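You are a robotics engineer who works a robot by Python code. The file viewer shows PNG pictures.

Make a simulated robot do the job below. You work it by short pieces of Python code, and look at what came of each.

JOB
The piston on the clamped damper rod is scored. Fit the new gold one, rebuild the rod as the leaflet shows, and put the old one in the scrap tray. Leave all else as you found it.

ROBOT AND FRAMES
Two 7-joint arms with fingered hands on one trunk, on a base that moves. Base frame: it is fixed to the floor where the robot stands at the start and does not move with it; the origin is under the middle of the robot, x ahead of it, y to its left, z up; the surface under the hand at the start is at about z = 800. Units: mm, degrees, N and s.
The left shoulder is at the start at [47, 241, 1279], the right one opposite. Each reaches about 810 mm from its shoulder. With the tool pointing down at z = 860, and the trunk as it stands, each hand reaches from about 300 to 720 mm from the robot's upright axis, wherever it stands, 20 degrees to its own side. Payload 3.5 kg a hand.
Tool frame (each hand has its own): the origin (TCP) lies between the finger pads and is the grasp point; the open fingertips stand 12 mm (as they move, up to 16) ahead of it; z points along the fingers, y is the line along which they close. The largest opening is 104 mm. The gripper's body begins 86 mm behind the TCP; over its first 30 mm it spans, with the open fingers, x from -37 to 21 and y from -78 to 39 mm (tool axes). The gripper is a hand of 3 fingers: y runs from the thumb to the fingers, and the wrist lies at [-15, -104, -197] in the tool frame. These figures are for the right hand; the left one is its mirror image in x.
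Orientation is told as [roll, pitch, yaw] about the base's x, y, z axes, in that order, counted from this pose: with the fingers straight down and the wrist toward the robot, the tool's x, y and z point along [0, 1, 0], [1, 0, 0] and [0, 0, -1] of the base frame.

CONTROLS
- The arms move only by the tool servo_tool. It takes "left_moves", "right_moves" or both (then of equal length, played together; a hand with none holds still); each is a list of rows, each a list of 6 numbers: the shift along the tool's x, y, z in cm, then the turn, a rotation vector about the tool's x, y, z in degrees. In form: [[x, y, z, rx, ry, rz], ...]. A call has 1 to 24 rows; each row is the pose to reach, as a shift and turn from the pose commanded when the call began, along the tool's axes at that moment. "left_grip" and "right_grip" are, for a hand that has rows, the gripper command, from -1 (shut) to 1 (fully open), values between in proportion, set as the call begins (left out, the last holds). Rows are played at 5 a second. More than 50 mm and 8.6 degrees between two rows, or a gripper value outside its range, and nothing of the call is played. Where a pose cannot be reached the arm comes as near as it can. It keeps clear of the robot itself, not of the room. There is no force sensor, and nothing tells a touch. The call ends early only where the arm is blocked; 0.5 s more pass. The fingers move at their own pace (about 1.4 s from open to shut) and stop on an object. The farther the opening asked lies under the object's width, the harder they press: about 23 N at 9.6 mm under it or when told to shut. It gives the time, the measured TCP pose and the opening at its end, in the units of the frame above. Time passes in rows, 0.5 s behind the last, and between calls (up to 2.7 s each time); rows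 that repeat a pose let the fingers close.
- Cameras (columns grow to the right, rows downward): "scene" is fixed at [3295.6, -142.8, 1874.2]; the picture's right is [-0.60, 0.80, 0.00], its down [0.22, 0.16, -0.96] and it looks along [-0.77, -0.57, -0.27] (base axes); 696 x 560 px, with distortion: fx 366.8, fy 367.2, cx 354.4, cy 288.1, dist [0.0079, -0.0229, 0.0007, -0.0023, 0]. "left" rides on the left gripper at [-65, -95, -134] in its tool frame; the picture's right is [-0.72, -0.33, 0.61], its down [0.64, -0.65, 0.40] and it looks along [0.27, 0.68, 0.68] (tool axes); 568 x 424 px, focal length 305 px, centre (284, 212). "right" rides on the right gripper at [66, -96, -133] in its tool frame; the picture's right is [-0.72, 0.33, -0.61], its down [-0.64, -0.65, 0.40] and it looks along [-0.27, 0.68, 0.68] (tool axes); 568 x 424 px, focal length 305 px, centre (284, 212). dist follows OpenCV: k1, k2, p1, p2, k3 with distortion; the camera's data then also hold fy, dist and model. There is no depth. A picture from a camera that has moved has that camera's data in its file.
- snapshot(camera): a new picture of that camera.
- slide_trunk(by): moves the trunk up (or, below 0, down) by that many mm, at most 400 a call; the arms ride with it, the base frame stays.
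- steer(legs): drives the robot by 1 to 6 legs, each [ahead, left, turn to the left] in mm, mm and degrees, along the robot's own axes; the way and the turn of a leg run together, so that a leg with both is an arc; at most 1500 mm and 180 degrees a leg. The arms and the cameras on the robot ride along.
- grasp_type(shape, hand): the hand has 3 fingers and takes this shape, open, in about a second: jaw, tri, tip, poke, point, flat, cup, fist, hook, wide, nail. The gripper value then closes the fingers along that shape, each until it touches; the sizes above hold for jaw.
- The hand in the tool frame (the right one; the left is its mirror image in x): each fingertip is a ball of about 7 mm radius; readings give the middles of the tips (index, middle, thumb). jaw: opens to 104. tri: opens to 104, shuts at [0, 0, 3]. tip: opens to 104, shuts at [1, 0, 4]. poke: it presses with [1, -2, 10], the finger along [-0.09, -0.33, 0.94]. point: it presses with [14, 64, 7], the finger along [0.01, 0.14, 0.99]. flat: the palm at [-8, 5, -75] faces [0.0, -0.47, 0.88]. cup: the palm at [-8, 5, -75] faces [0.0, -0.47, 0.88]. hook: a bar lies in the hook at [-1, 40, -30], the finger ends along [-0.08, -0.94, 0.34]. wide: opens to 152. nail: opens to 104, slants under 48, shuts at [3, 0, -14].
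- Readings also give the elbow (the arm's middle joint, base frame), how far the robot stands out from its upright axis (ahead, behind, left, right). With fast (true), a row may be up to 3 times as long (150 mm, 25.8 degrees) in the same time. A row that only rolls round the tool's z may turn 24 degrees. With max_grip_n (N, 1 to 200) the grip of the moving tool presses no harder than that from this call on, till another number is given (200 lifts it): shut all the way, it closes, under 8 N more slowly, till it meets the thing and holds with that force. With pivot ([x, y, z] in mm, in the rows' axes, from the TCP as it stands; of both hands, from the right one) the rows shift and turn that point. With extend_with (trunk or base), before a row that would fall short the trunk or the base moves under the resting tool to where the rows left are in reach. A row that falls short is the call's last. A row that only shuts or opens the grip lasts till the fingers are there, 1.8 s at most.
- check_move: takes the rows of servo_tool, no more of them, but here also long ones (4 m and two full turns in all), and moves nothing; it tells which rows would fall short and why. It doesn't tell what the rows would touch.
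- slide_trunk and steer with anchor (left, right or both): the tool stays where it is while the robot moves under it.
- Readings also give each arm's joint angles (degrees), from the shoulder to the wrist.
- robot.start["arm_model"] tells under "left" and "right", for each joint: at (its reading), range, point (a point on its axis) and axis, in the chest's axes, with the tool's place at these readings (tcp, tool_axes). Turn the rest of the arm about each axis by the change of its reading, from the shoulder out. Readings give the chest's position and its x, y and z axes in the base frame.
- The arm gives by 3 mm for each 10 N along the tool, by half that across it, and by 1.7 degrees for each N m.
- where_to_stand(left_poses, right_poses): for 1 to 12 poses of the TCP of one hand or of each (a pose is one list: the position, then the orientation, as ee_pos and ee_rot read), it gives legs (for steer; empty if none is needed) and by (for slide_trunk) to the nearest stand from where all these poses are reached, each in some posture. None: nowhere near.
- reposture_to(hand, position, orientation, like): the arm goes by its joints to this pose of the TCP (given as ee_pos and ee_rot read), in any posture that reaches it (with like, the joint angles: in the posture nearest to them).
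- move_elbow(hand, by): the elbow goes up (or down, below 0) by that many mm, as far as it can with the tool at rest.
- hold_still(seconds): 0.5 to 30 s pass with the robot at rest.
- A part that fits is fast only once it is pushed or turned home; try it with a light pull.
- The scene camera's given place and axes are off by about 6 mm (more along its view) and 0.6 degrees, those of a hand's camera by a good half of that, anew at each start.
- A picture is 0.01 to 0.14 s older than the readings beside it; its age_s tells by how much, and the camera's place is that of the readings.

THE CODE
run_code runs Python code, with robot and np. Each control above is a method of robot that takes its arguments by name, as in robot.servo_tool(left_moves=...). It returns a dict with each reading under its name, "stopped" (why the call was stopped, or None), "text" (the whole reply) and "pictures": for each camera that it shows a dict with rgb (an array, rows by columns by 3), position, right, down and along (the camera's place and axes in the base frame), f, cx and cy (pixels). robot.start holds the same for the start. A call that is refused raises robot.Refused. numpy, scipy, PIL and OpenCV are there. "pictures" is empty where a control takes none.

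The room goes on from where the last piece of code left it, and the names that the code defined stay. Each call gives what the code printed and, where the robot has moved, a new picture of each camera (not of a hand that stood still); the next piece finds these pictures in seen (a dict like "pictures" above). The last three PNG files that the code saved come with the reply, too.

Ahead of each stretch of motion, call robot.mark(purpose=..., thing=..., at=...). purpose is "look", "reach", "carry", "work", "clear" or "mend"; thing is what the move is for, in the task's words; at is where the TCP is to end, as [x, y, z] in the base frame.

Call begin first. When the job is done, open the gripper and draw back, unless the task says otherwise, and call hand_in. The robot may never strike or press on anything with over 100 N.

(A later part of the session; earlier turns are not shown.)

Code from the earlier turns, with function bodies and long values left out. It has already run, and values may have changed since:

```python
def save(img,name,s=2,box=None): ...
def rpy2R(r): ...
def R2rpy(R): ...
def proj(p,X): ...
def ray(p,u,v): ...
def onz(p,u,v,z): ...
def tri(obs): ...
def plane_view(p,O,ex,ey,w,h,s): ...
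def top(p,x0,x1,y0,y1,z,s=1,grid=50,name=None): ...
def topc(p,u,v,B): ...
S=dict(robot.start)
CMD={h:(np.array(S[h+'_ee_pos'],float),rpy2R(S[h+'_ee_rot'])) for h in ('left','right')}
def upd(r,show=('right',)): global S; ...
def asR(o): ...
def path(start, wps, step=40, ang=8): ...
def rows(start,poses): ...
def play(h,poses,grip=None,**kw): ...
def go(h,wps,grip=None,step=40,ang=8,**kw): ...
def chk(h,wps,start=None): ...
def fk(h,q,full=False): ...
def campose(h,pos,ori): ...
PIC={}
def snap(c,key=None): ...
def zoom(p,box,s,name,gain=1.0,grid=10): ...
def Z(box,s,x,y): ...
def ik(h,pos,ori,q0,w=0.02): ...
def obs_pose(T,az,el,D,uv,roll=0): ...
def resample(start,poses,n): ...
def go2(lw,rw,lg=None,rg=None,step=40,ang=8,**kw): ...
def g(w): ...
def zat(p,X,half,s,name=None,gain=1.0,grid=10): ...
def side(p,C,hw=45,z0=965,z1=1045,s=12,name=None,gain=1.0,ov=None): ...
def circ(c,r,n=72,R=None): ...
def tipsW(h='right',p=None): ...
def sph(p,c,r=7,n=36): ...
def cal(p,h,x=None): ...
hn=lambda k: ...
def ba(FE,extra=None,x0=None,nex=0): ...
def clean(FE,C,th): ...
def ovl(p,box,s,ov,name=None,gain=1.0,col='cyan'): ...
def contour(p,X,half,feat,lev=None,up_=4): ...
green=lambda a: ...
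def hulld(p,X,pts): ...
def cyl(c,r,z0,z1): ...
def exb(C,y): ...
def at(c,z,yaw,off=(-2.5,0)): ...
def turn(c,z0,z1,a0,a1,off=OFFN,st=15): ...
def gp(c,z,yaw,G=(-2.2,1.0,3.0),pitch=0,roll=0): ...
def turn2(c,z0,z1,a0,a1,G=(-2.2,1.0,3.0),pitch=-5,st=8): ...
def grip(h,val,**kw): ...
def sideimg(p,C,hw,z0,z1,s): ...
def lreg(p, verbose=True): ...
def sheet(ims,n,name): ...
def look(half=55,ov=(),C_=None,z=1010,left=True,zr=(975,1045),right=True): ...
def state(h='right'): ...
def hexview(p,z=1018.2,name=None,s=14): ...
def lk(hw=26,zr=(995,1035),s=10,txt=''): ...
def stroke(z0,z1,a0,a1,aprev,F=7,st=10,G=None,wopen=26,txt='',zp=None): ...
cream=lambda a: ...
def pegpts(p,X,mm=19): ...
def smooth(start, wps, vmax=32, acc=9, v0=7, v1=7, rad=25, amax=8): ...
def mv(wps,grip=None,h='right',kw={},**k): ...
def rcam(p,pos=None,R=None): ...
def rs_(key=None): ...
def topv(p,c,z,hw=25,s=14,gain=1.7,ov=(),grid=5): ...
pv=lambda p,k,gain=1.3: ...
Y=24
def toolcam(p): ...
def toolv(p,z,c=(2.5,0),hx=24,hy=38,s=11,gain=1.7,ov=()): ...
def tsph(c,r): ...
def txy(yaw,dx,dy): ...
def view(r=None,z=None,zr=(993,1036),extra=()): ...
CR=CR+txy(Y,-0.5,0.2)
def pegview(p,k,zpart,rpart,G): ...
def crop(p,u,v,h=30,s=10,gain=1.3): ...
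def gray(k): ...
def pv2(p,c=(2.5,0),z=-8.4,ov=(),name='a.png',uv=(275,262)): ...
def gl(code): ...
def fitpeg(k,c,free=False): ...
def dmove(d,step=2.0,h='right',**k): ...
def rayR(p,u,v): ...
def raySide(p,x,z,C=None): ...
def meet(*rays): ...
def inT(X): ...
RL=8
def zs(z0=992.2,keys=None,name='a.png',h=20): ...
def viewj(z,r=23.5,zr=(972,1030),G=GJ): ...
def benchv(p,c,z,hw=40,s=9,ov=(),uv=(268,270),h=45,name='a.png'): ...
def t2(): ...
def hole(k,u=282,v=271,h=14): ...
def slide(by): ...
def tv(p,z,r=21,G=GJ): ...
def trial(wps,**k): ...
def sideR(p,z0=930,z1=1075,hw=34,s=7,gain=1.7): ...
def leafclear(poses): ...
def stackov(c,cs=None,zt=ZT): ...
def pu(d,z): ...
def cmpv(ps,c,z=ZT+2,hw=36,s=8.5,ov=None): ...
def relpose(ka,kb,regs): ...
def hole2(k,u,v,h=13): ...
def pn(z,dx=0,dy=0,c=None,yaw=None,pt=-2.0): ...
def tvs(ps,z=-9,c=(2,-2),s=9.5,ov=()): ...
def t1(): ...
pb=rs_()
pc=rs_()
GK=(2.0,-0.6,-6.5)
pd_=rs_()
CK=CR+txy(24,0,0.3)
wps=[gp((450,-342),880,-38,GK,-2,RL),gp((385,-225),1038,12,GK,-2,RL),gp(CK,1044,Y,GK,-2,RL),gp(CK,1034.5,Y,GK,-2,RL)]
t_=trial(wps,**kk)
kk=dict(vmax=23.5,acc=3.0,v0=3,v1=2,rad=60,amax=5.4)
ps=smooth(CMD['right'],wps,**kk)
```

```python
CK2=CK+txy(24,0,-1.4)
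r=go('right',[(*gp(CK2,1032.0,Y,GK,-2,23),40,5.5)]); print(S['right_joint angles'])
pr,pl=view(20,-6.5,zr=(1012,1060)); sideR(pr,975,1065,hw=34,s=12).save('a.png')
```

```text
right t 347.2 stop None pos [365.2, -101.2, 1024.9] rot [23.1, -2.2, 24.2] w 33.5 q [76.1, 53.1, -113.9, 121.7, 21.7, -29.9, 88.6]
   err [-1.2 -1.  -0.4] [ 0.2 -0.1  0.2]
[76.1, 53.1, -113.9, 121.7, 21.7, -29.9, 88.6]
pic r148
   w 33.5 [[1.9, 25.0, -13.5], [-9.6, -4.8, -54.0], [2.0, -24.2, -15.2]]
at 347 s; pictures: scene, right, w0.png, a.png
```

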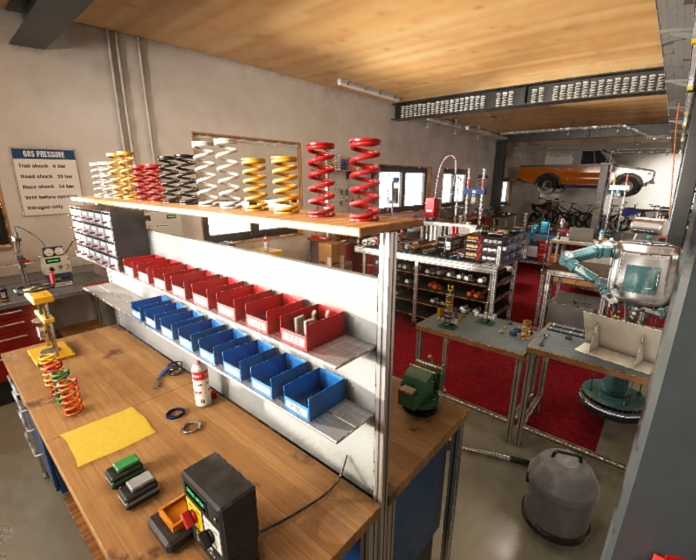

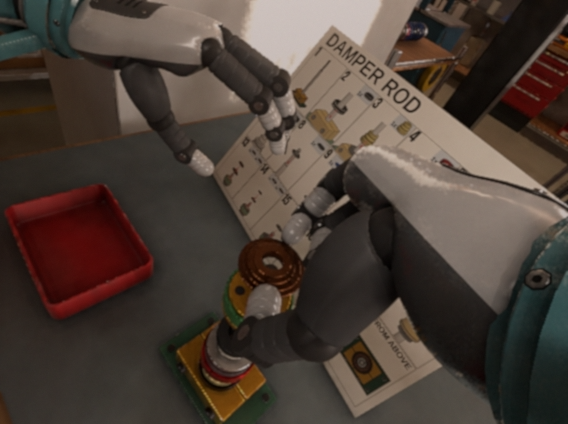

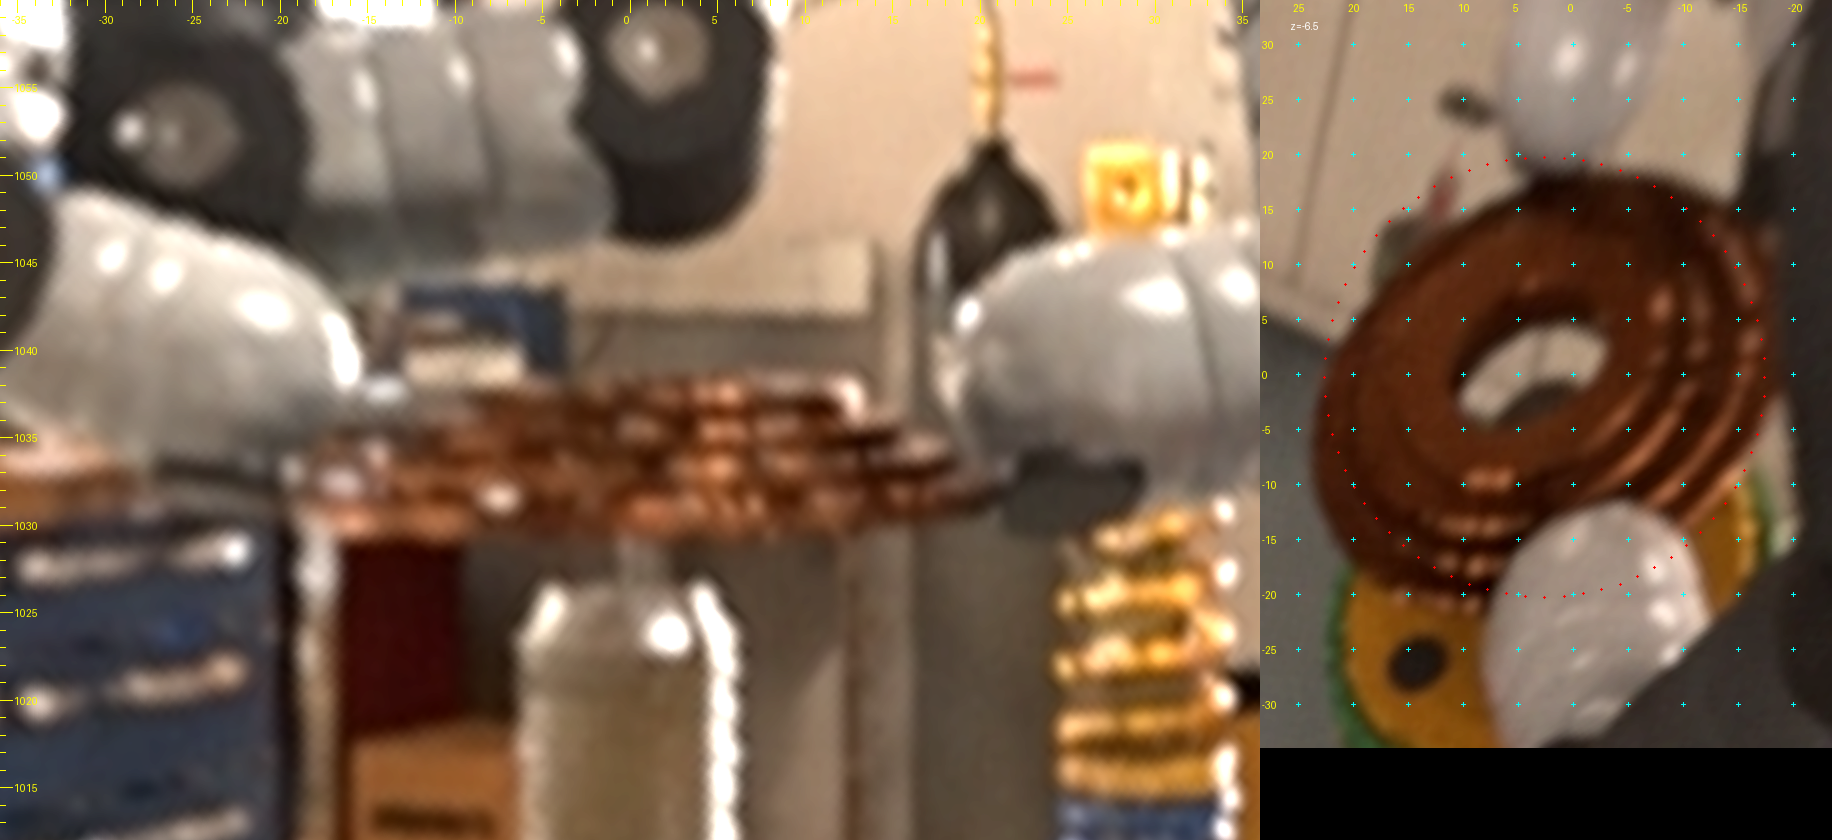

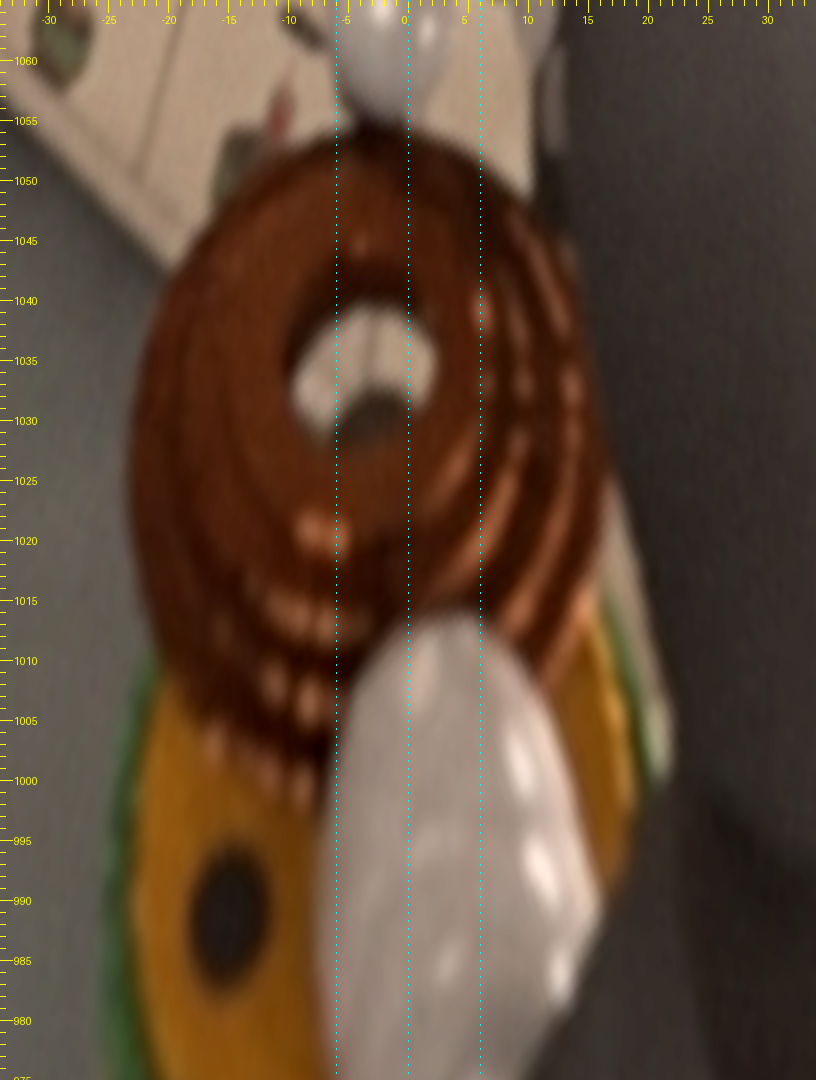

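```python
CK3=CK2+txy(24,-1.3,1.5)
r=go('right',[gp(CK3,1030.3,Y,GK,-2.6,24.5)])
pr,pl=view(20,-6.5,zr=(1012,1060)); sideR(pr,975,1065,hw=34,s=12).save('a.png')
```

```text
right t 347.8 stop None pos [367.3, -102.5, 1021.9] rot [24.5, -2.6, 24.0] w 33.5 q [74.9, 53.6, -113.4, 120.5, 21.0, -27.4, 88.8]
   err [-0.9 -1.9 -1.7] [ 0.  0. -0.]
pic r149
   w 33.5 [[1.9, 25.0, -13.5], [-9.6, -4.8, -54.0], [2.0, -24.2, -15.2]]
at 348 s; pictures: scene, w1.png, a.png
```

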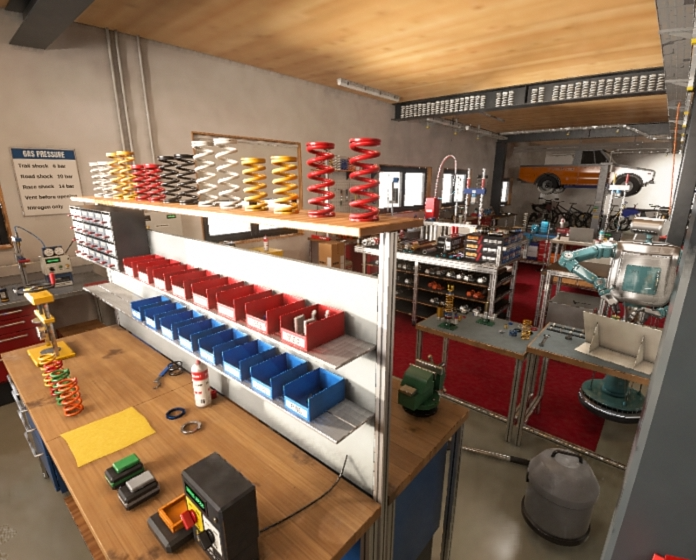

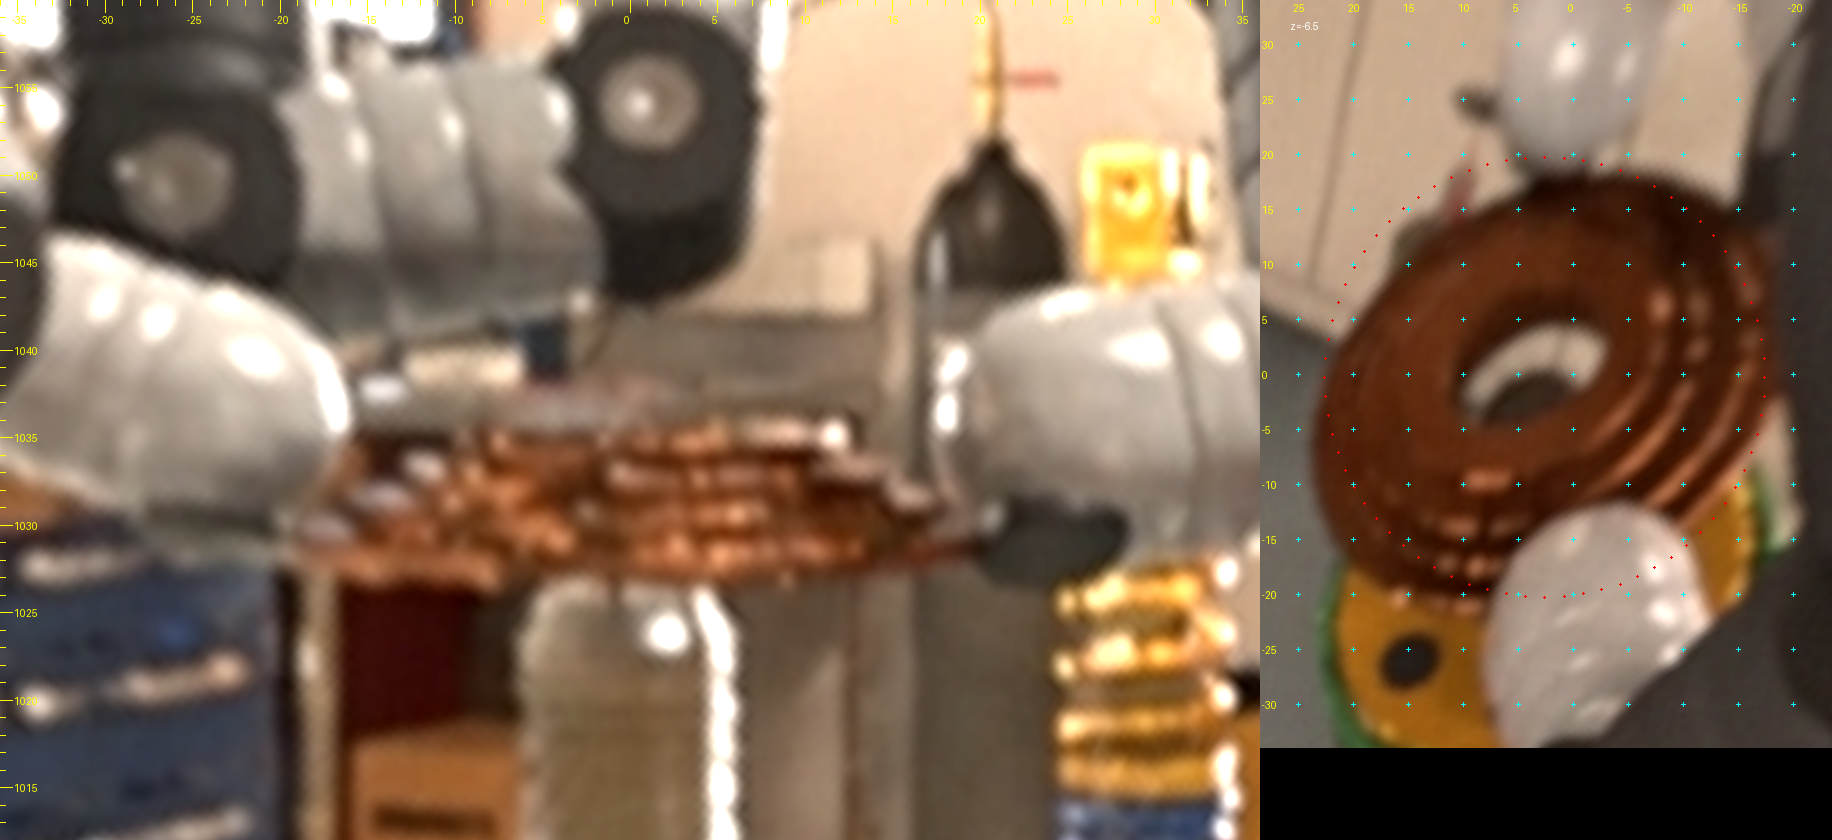

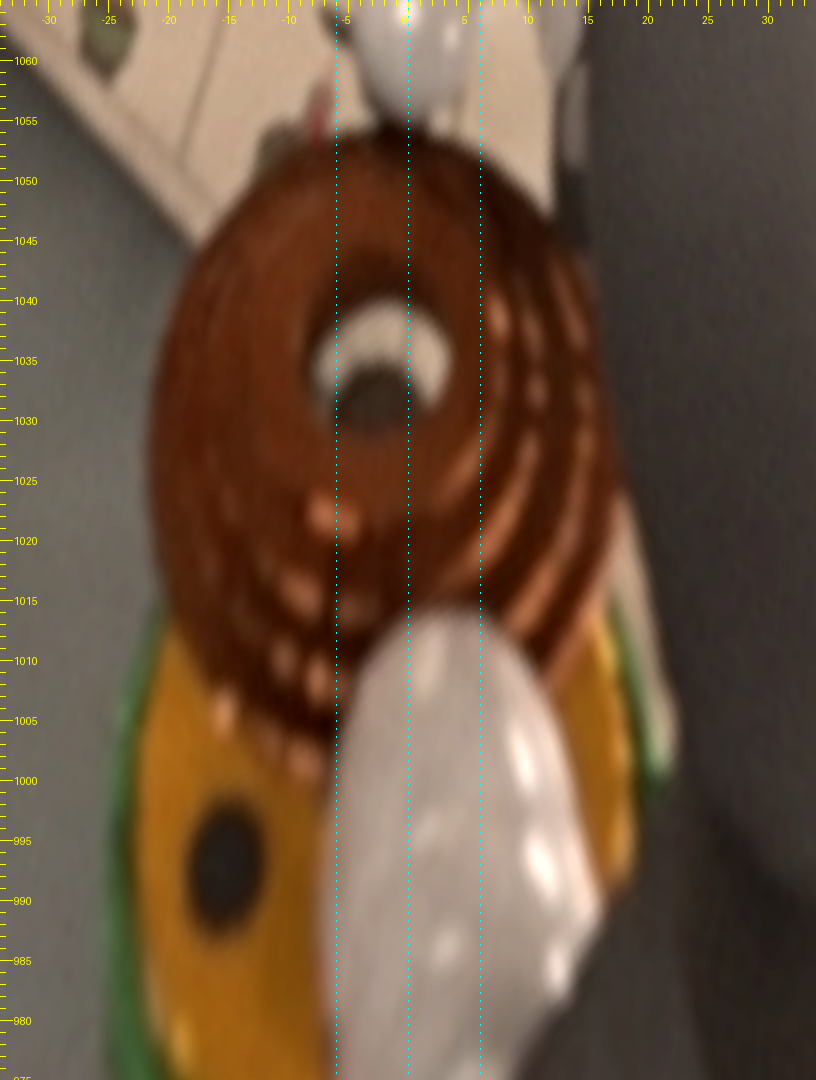

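```python
CK4=CK3+txy(24,0,0.7)
r=go('right',[gp(CK4,1029.3,Y,GK,-2.6,24.5),(*gp(CK4,1024,Y,GK,-2.6,24.5),1.4),(*gp(CK4,1017,Y,GK,-2.6,24.5),2.4)])
pr,pl=view(20,-6.5,zr=(993,1041))
```

```text
right t 349.6 stop None pos [368.7, -102.6, 1013.8] rot [24.6, -2.9, 24.1] w 33.5 q [73.0, 53.3, -112.6, 118.9, 19.5, -26.4, 89.0]
   err [-0.2 -2.3  3.5] [ 0.2 -0.2  0.1]
pic r150
   w 33.5 [[0.9, 23.1, -14.1], [-9.6, -4.8, -54.0], [2.0, -24.2, -15.2]]
at 350 s; pictures: scene, right, w2.png
```

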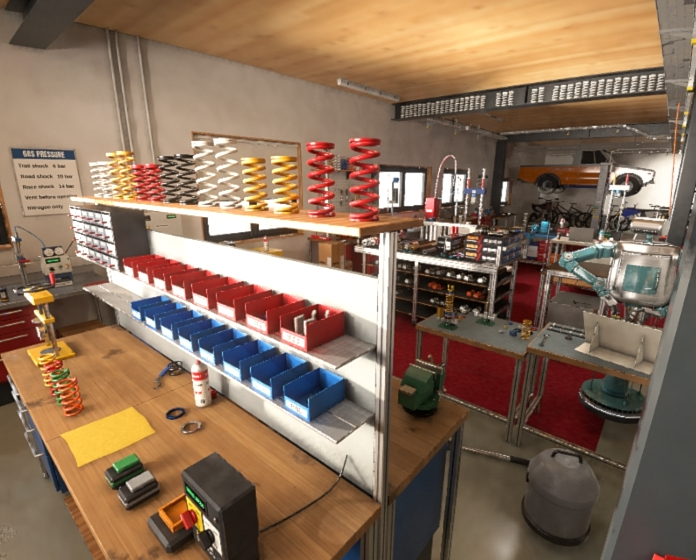

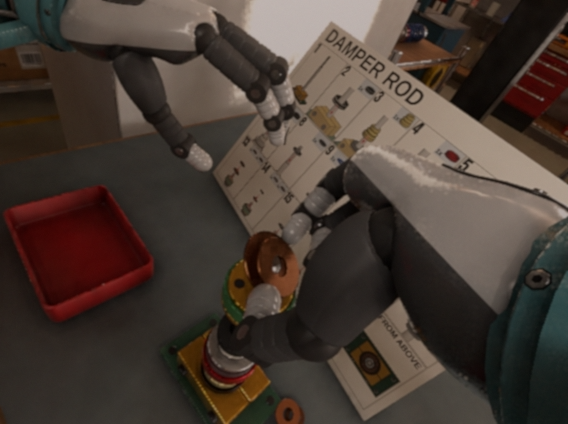

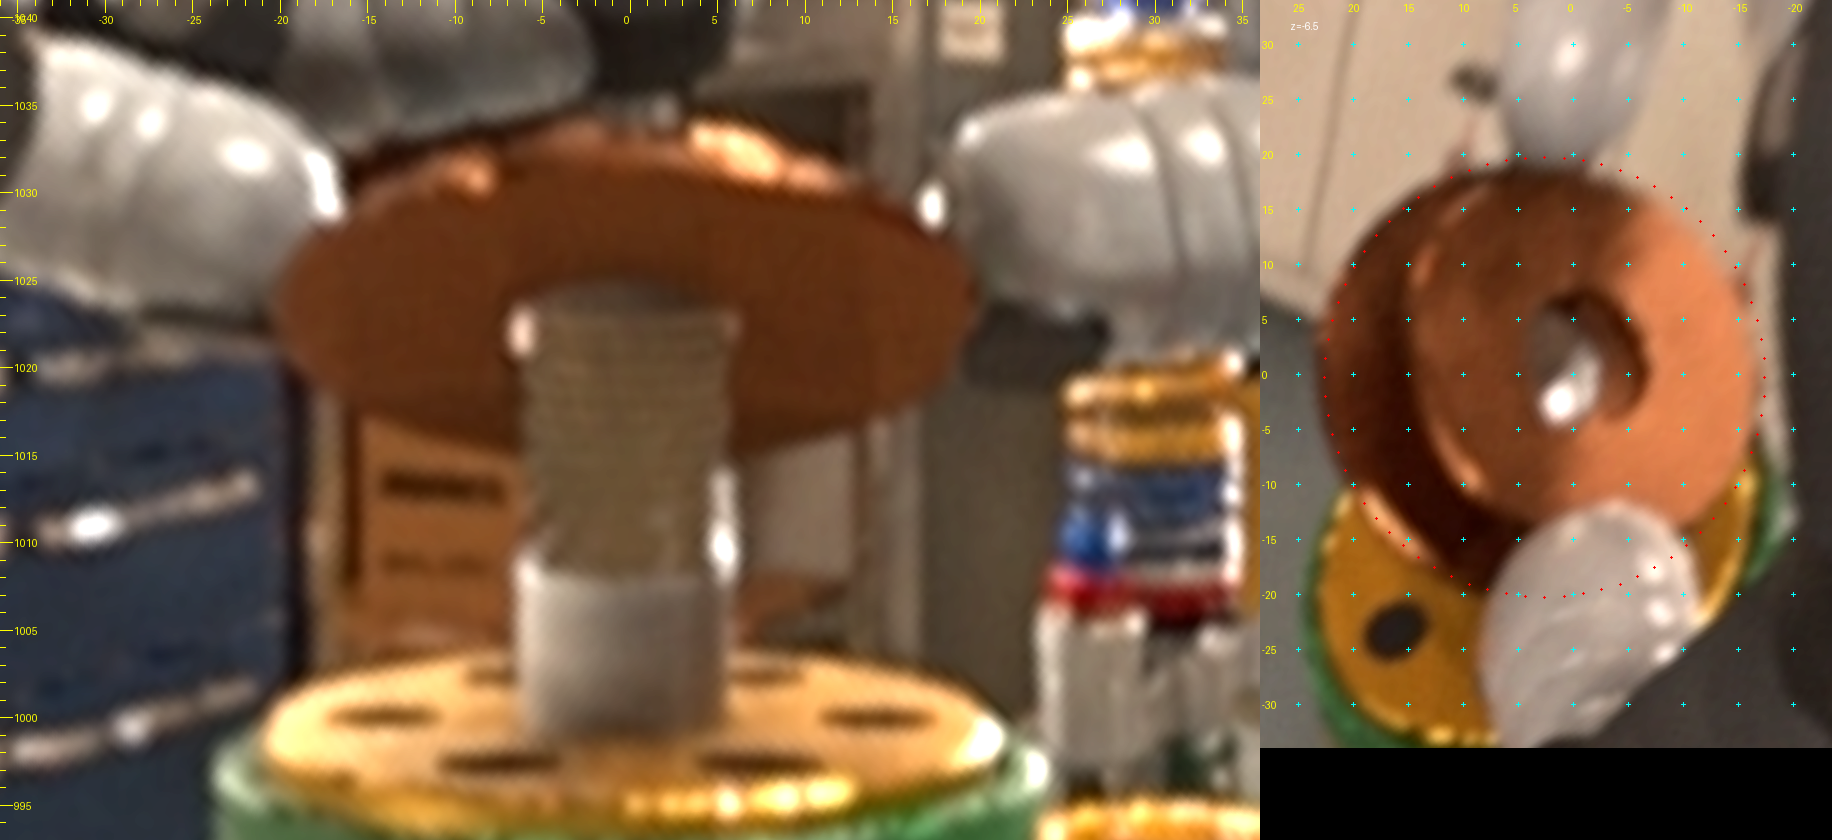

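```python
from PIL import Image
pr=snap('right','r151'); pl=snap('left','l151'); ps_=snap('scene','s151')
def up(p,s=3,gain=1.3):
    a=np.clip(p['rgb'].astype(float)*gain,0,255).astype(np.uint8)
    return Image.fromarray(a).resize((a.shape[1]*s,a.shape[0]*s),Image.LANCZOS)
up(PIC['r151']).save('a.png'); up(PIC['l151']).save('b.png'); up(PIC['s151'],2,1.0).save('c.png')
```

```text
at 350 s; pictures: a.png, b.png, c.png
```

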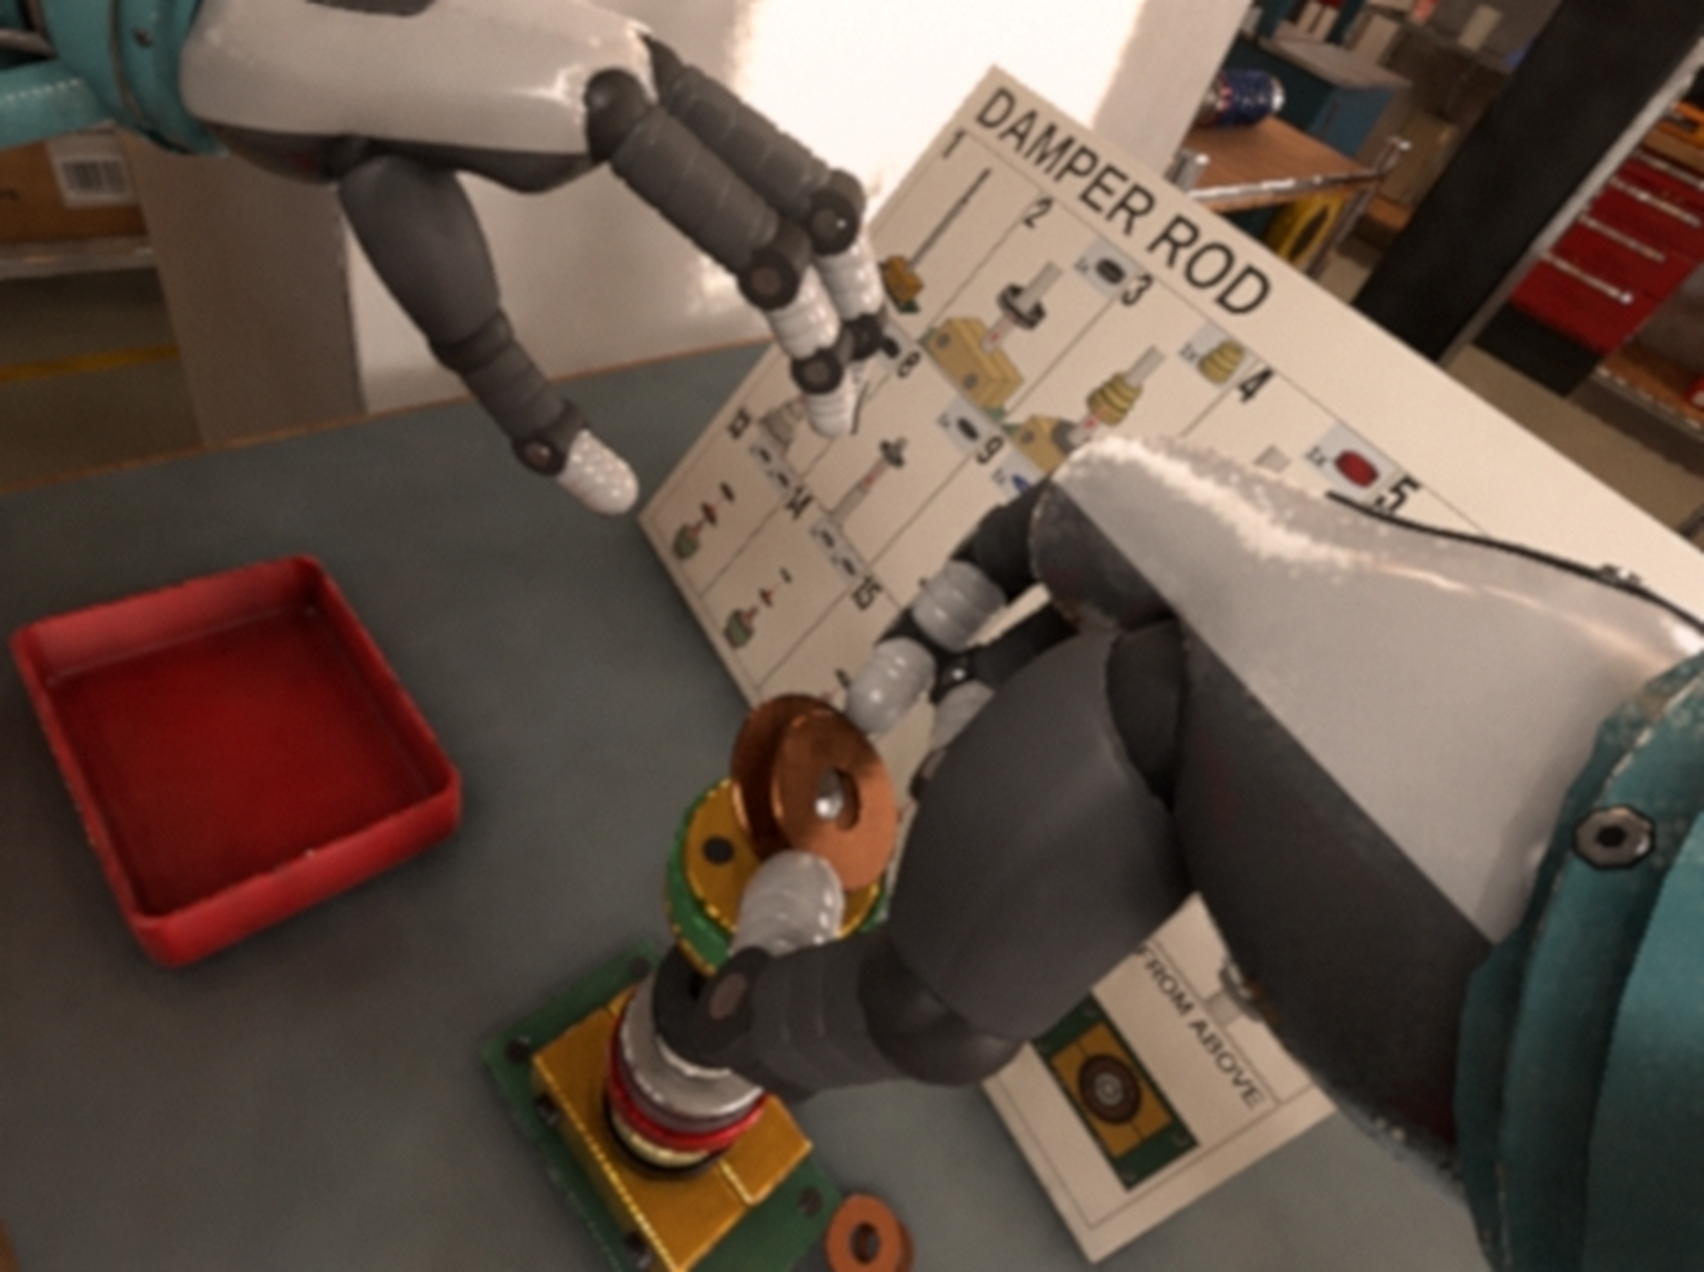

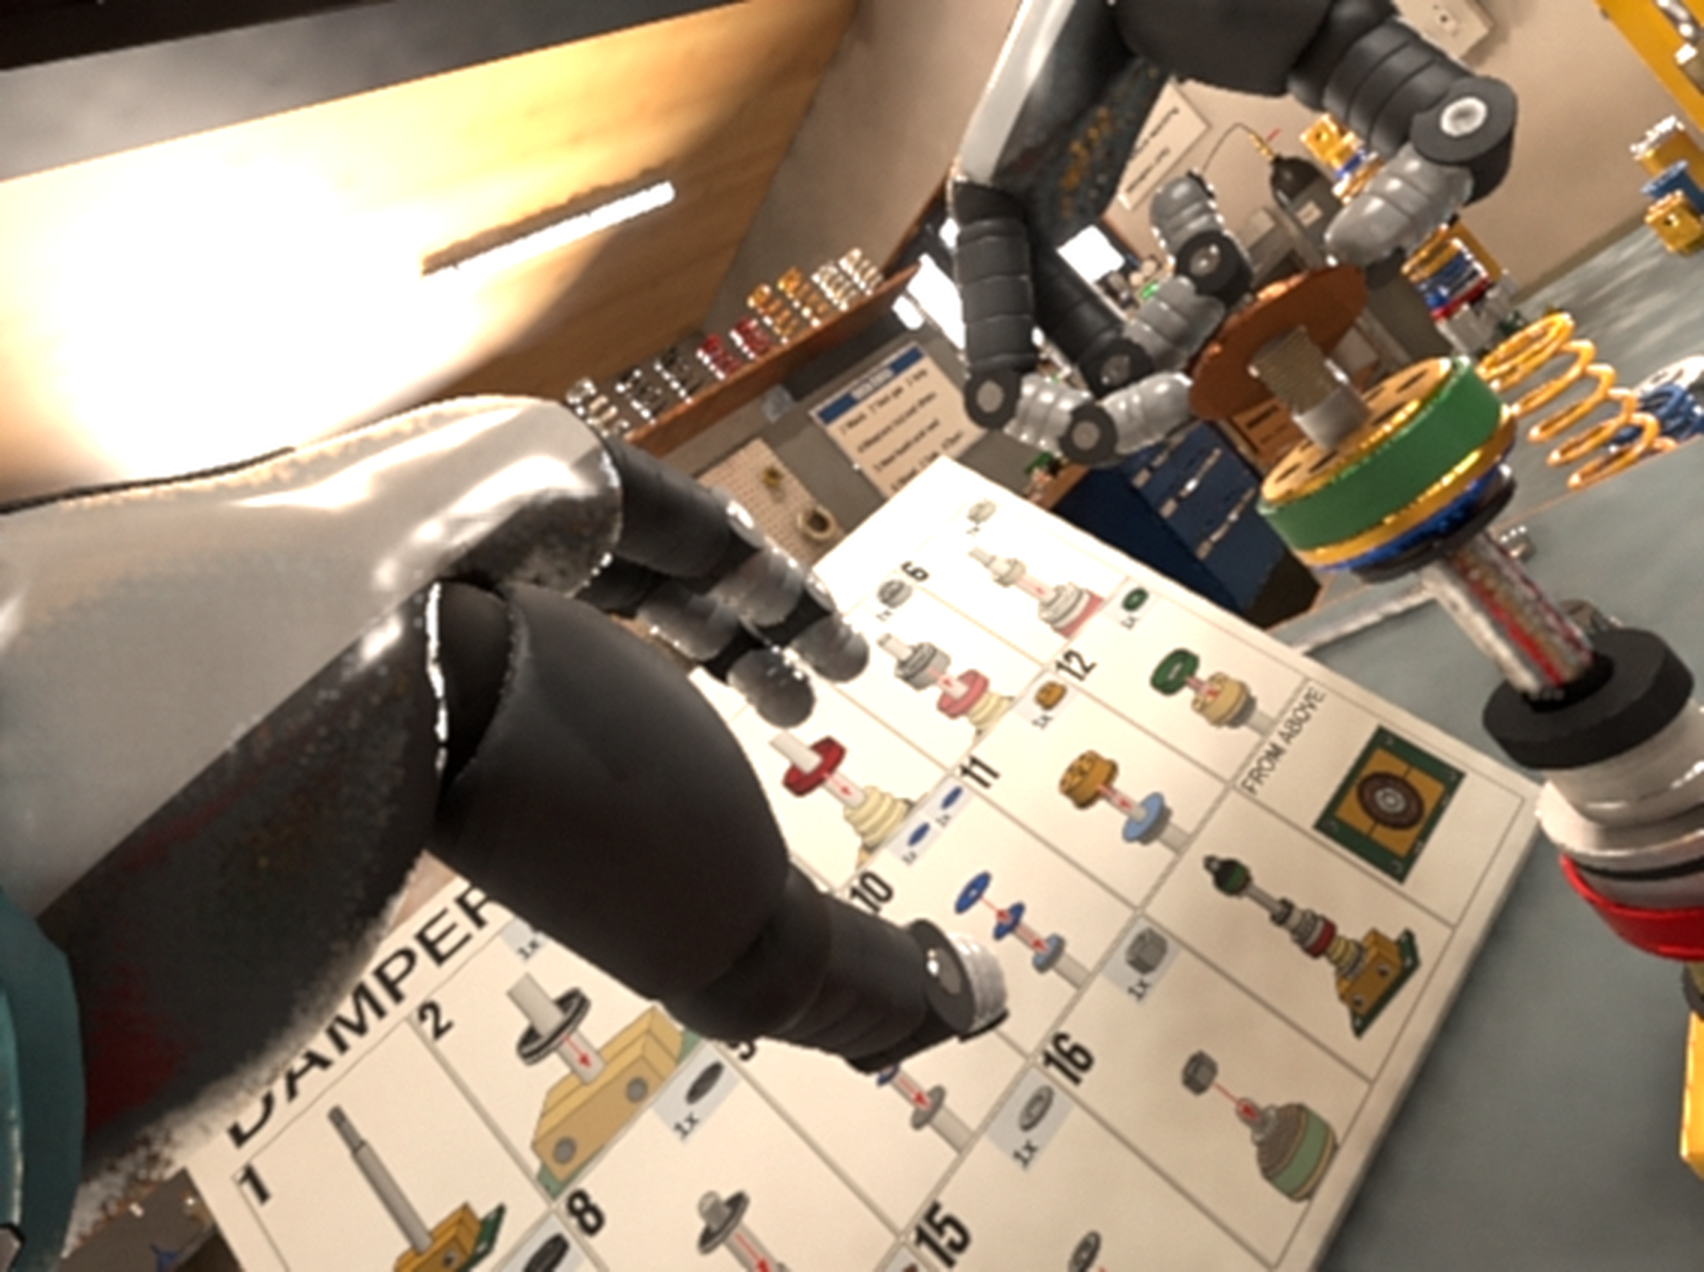

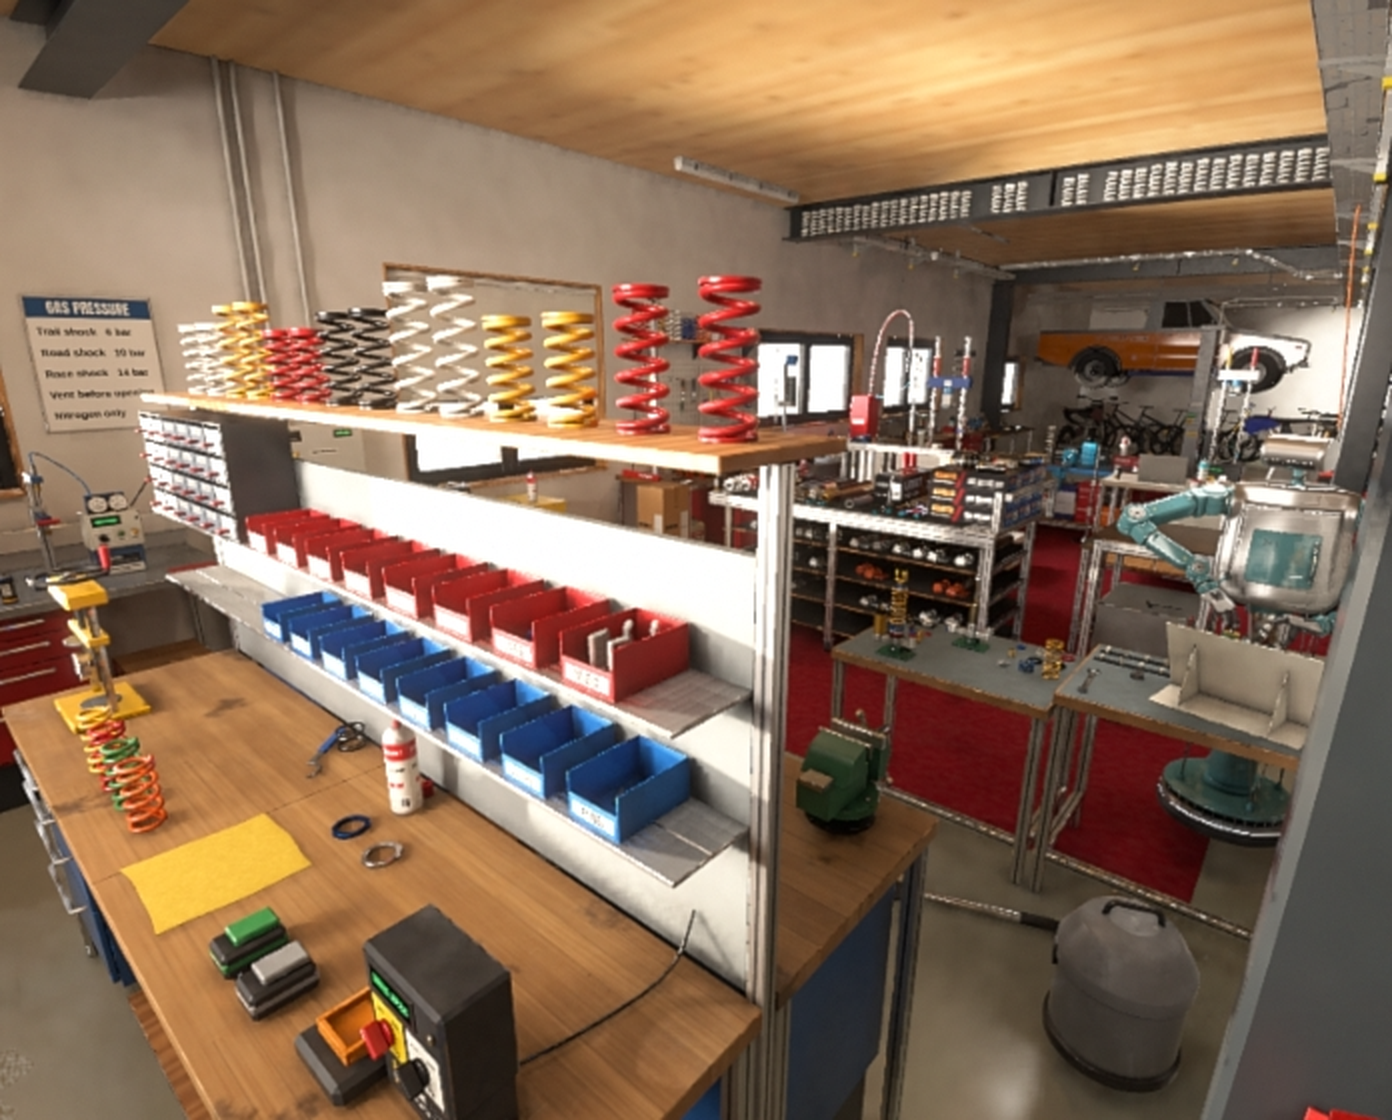

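```python
PIC['r151']['cmd']=(CMD['right'][0].copy(),CMD['right'][1].copy())
sheet([crop(PIC['r151'],272,265,h=45,s=10,gain=1.7),crop(PIC['l151'],425,118,h=45,s=10,gain=1.9)],2,'a.png')
sheet([crop(PIC['r151'],285,400,h=24,s=18,gain=1.9),crop(PIC['r150'],285,400,h=24,s=18,gain=1.9)],2,'b.png')
sheet([crop(PIC['r149'],272,265,h=45,s=7,gain=1.7),crop(PIC['l149'],425,118,h=45,s=7,gain=1.9),crop(PIC['r148'],272,265,h=45,s=7,gain=1.7),crop(PIC['l148'],425,118,h=45,s=7,gain=1.9)],2,'c.png')
```

```text
at 350 s; pictures: a.png, b.png, c.png
```

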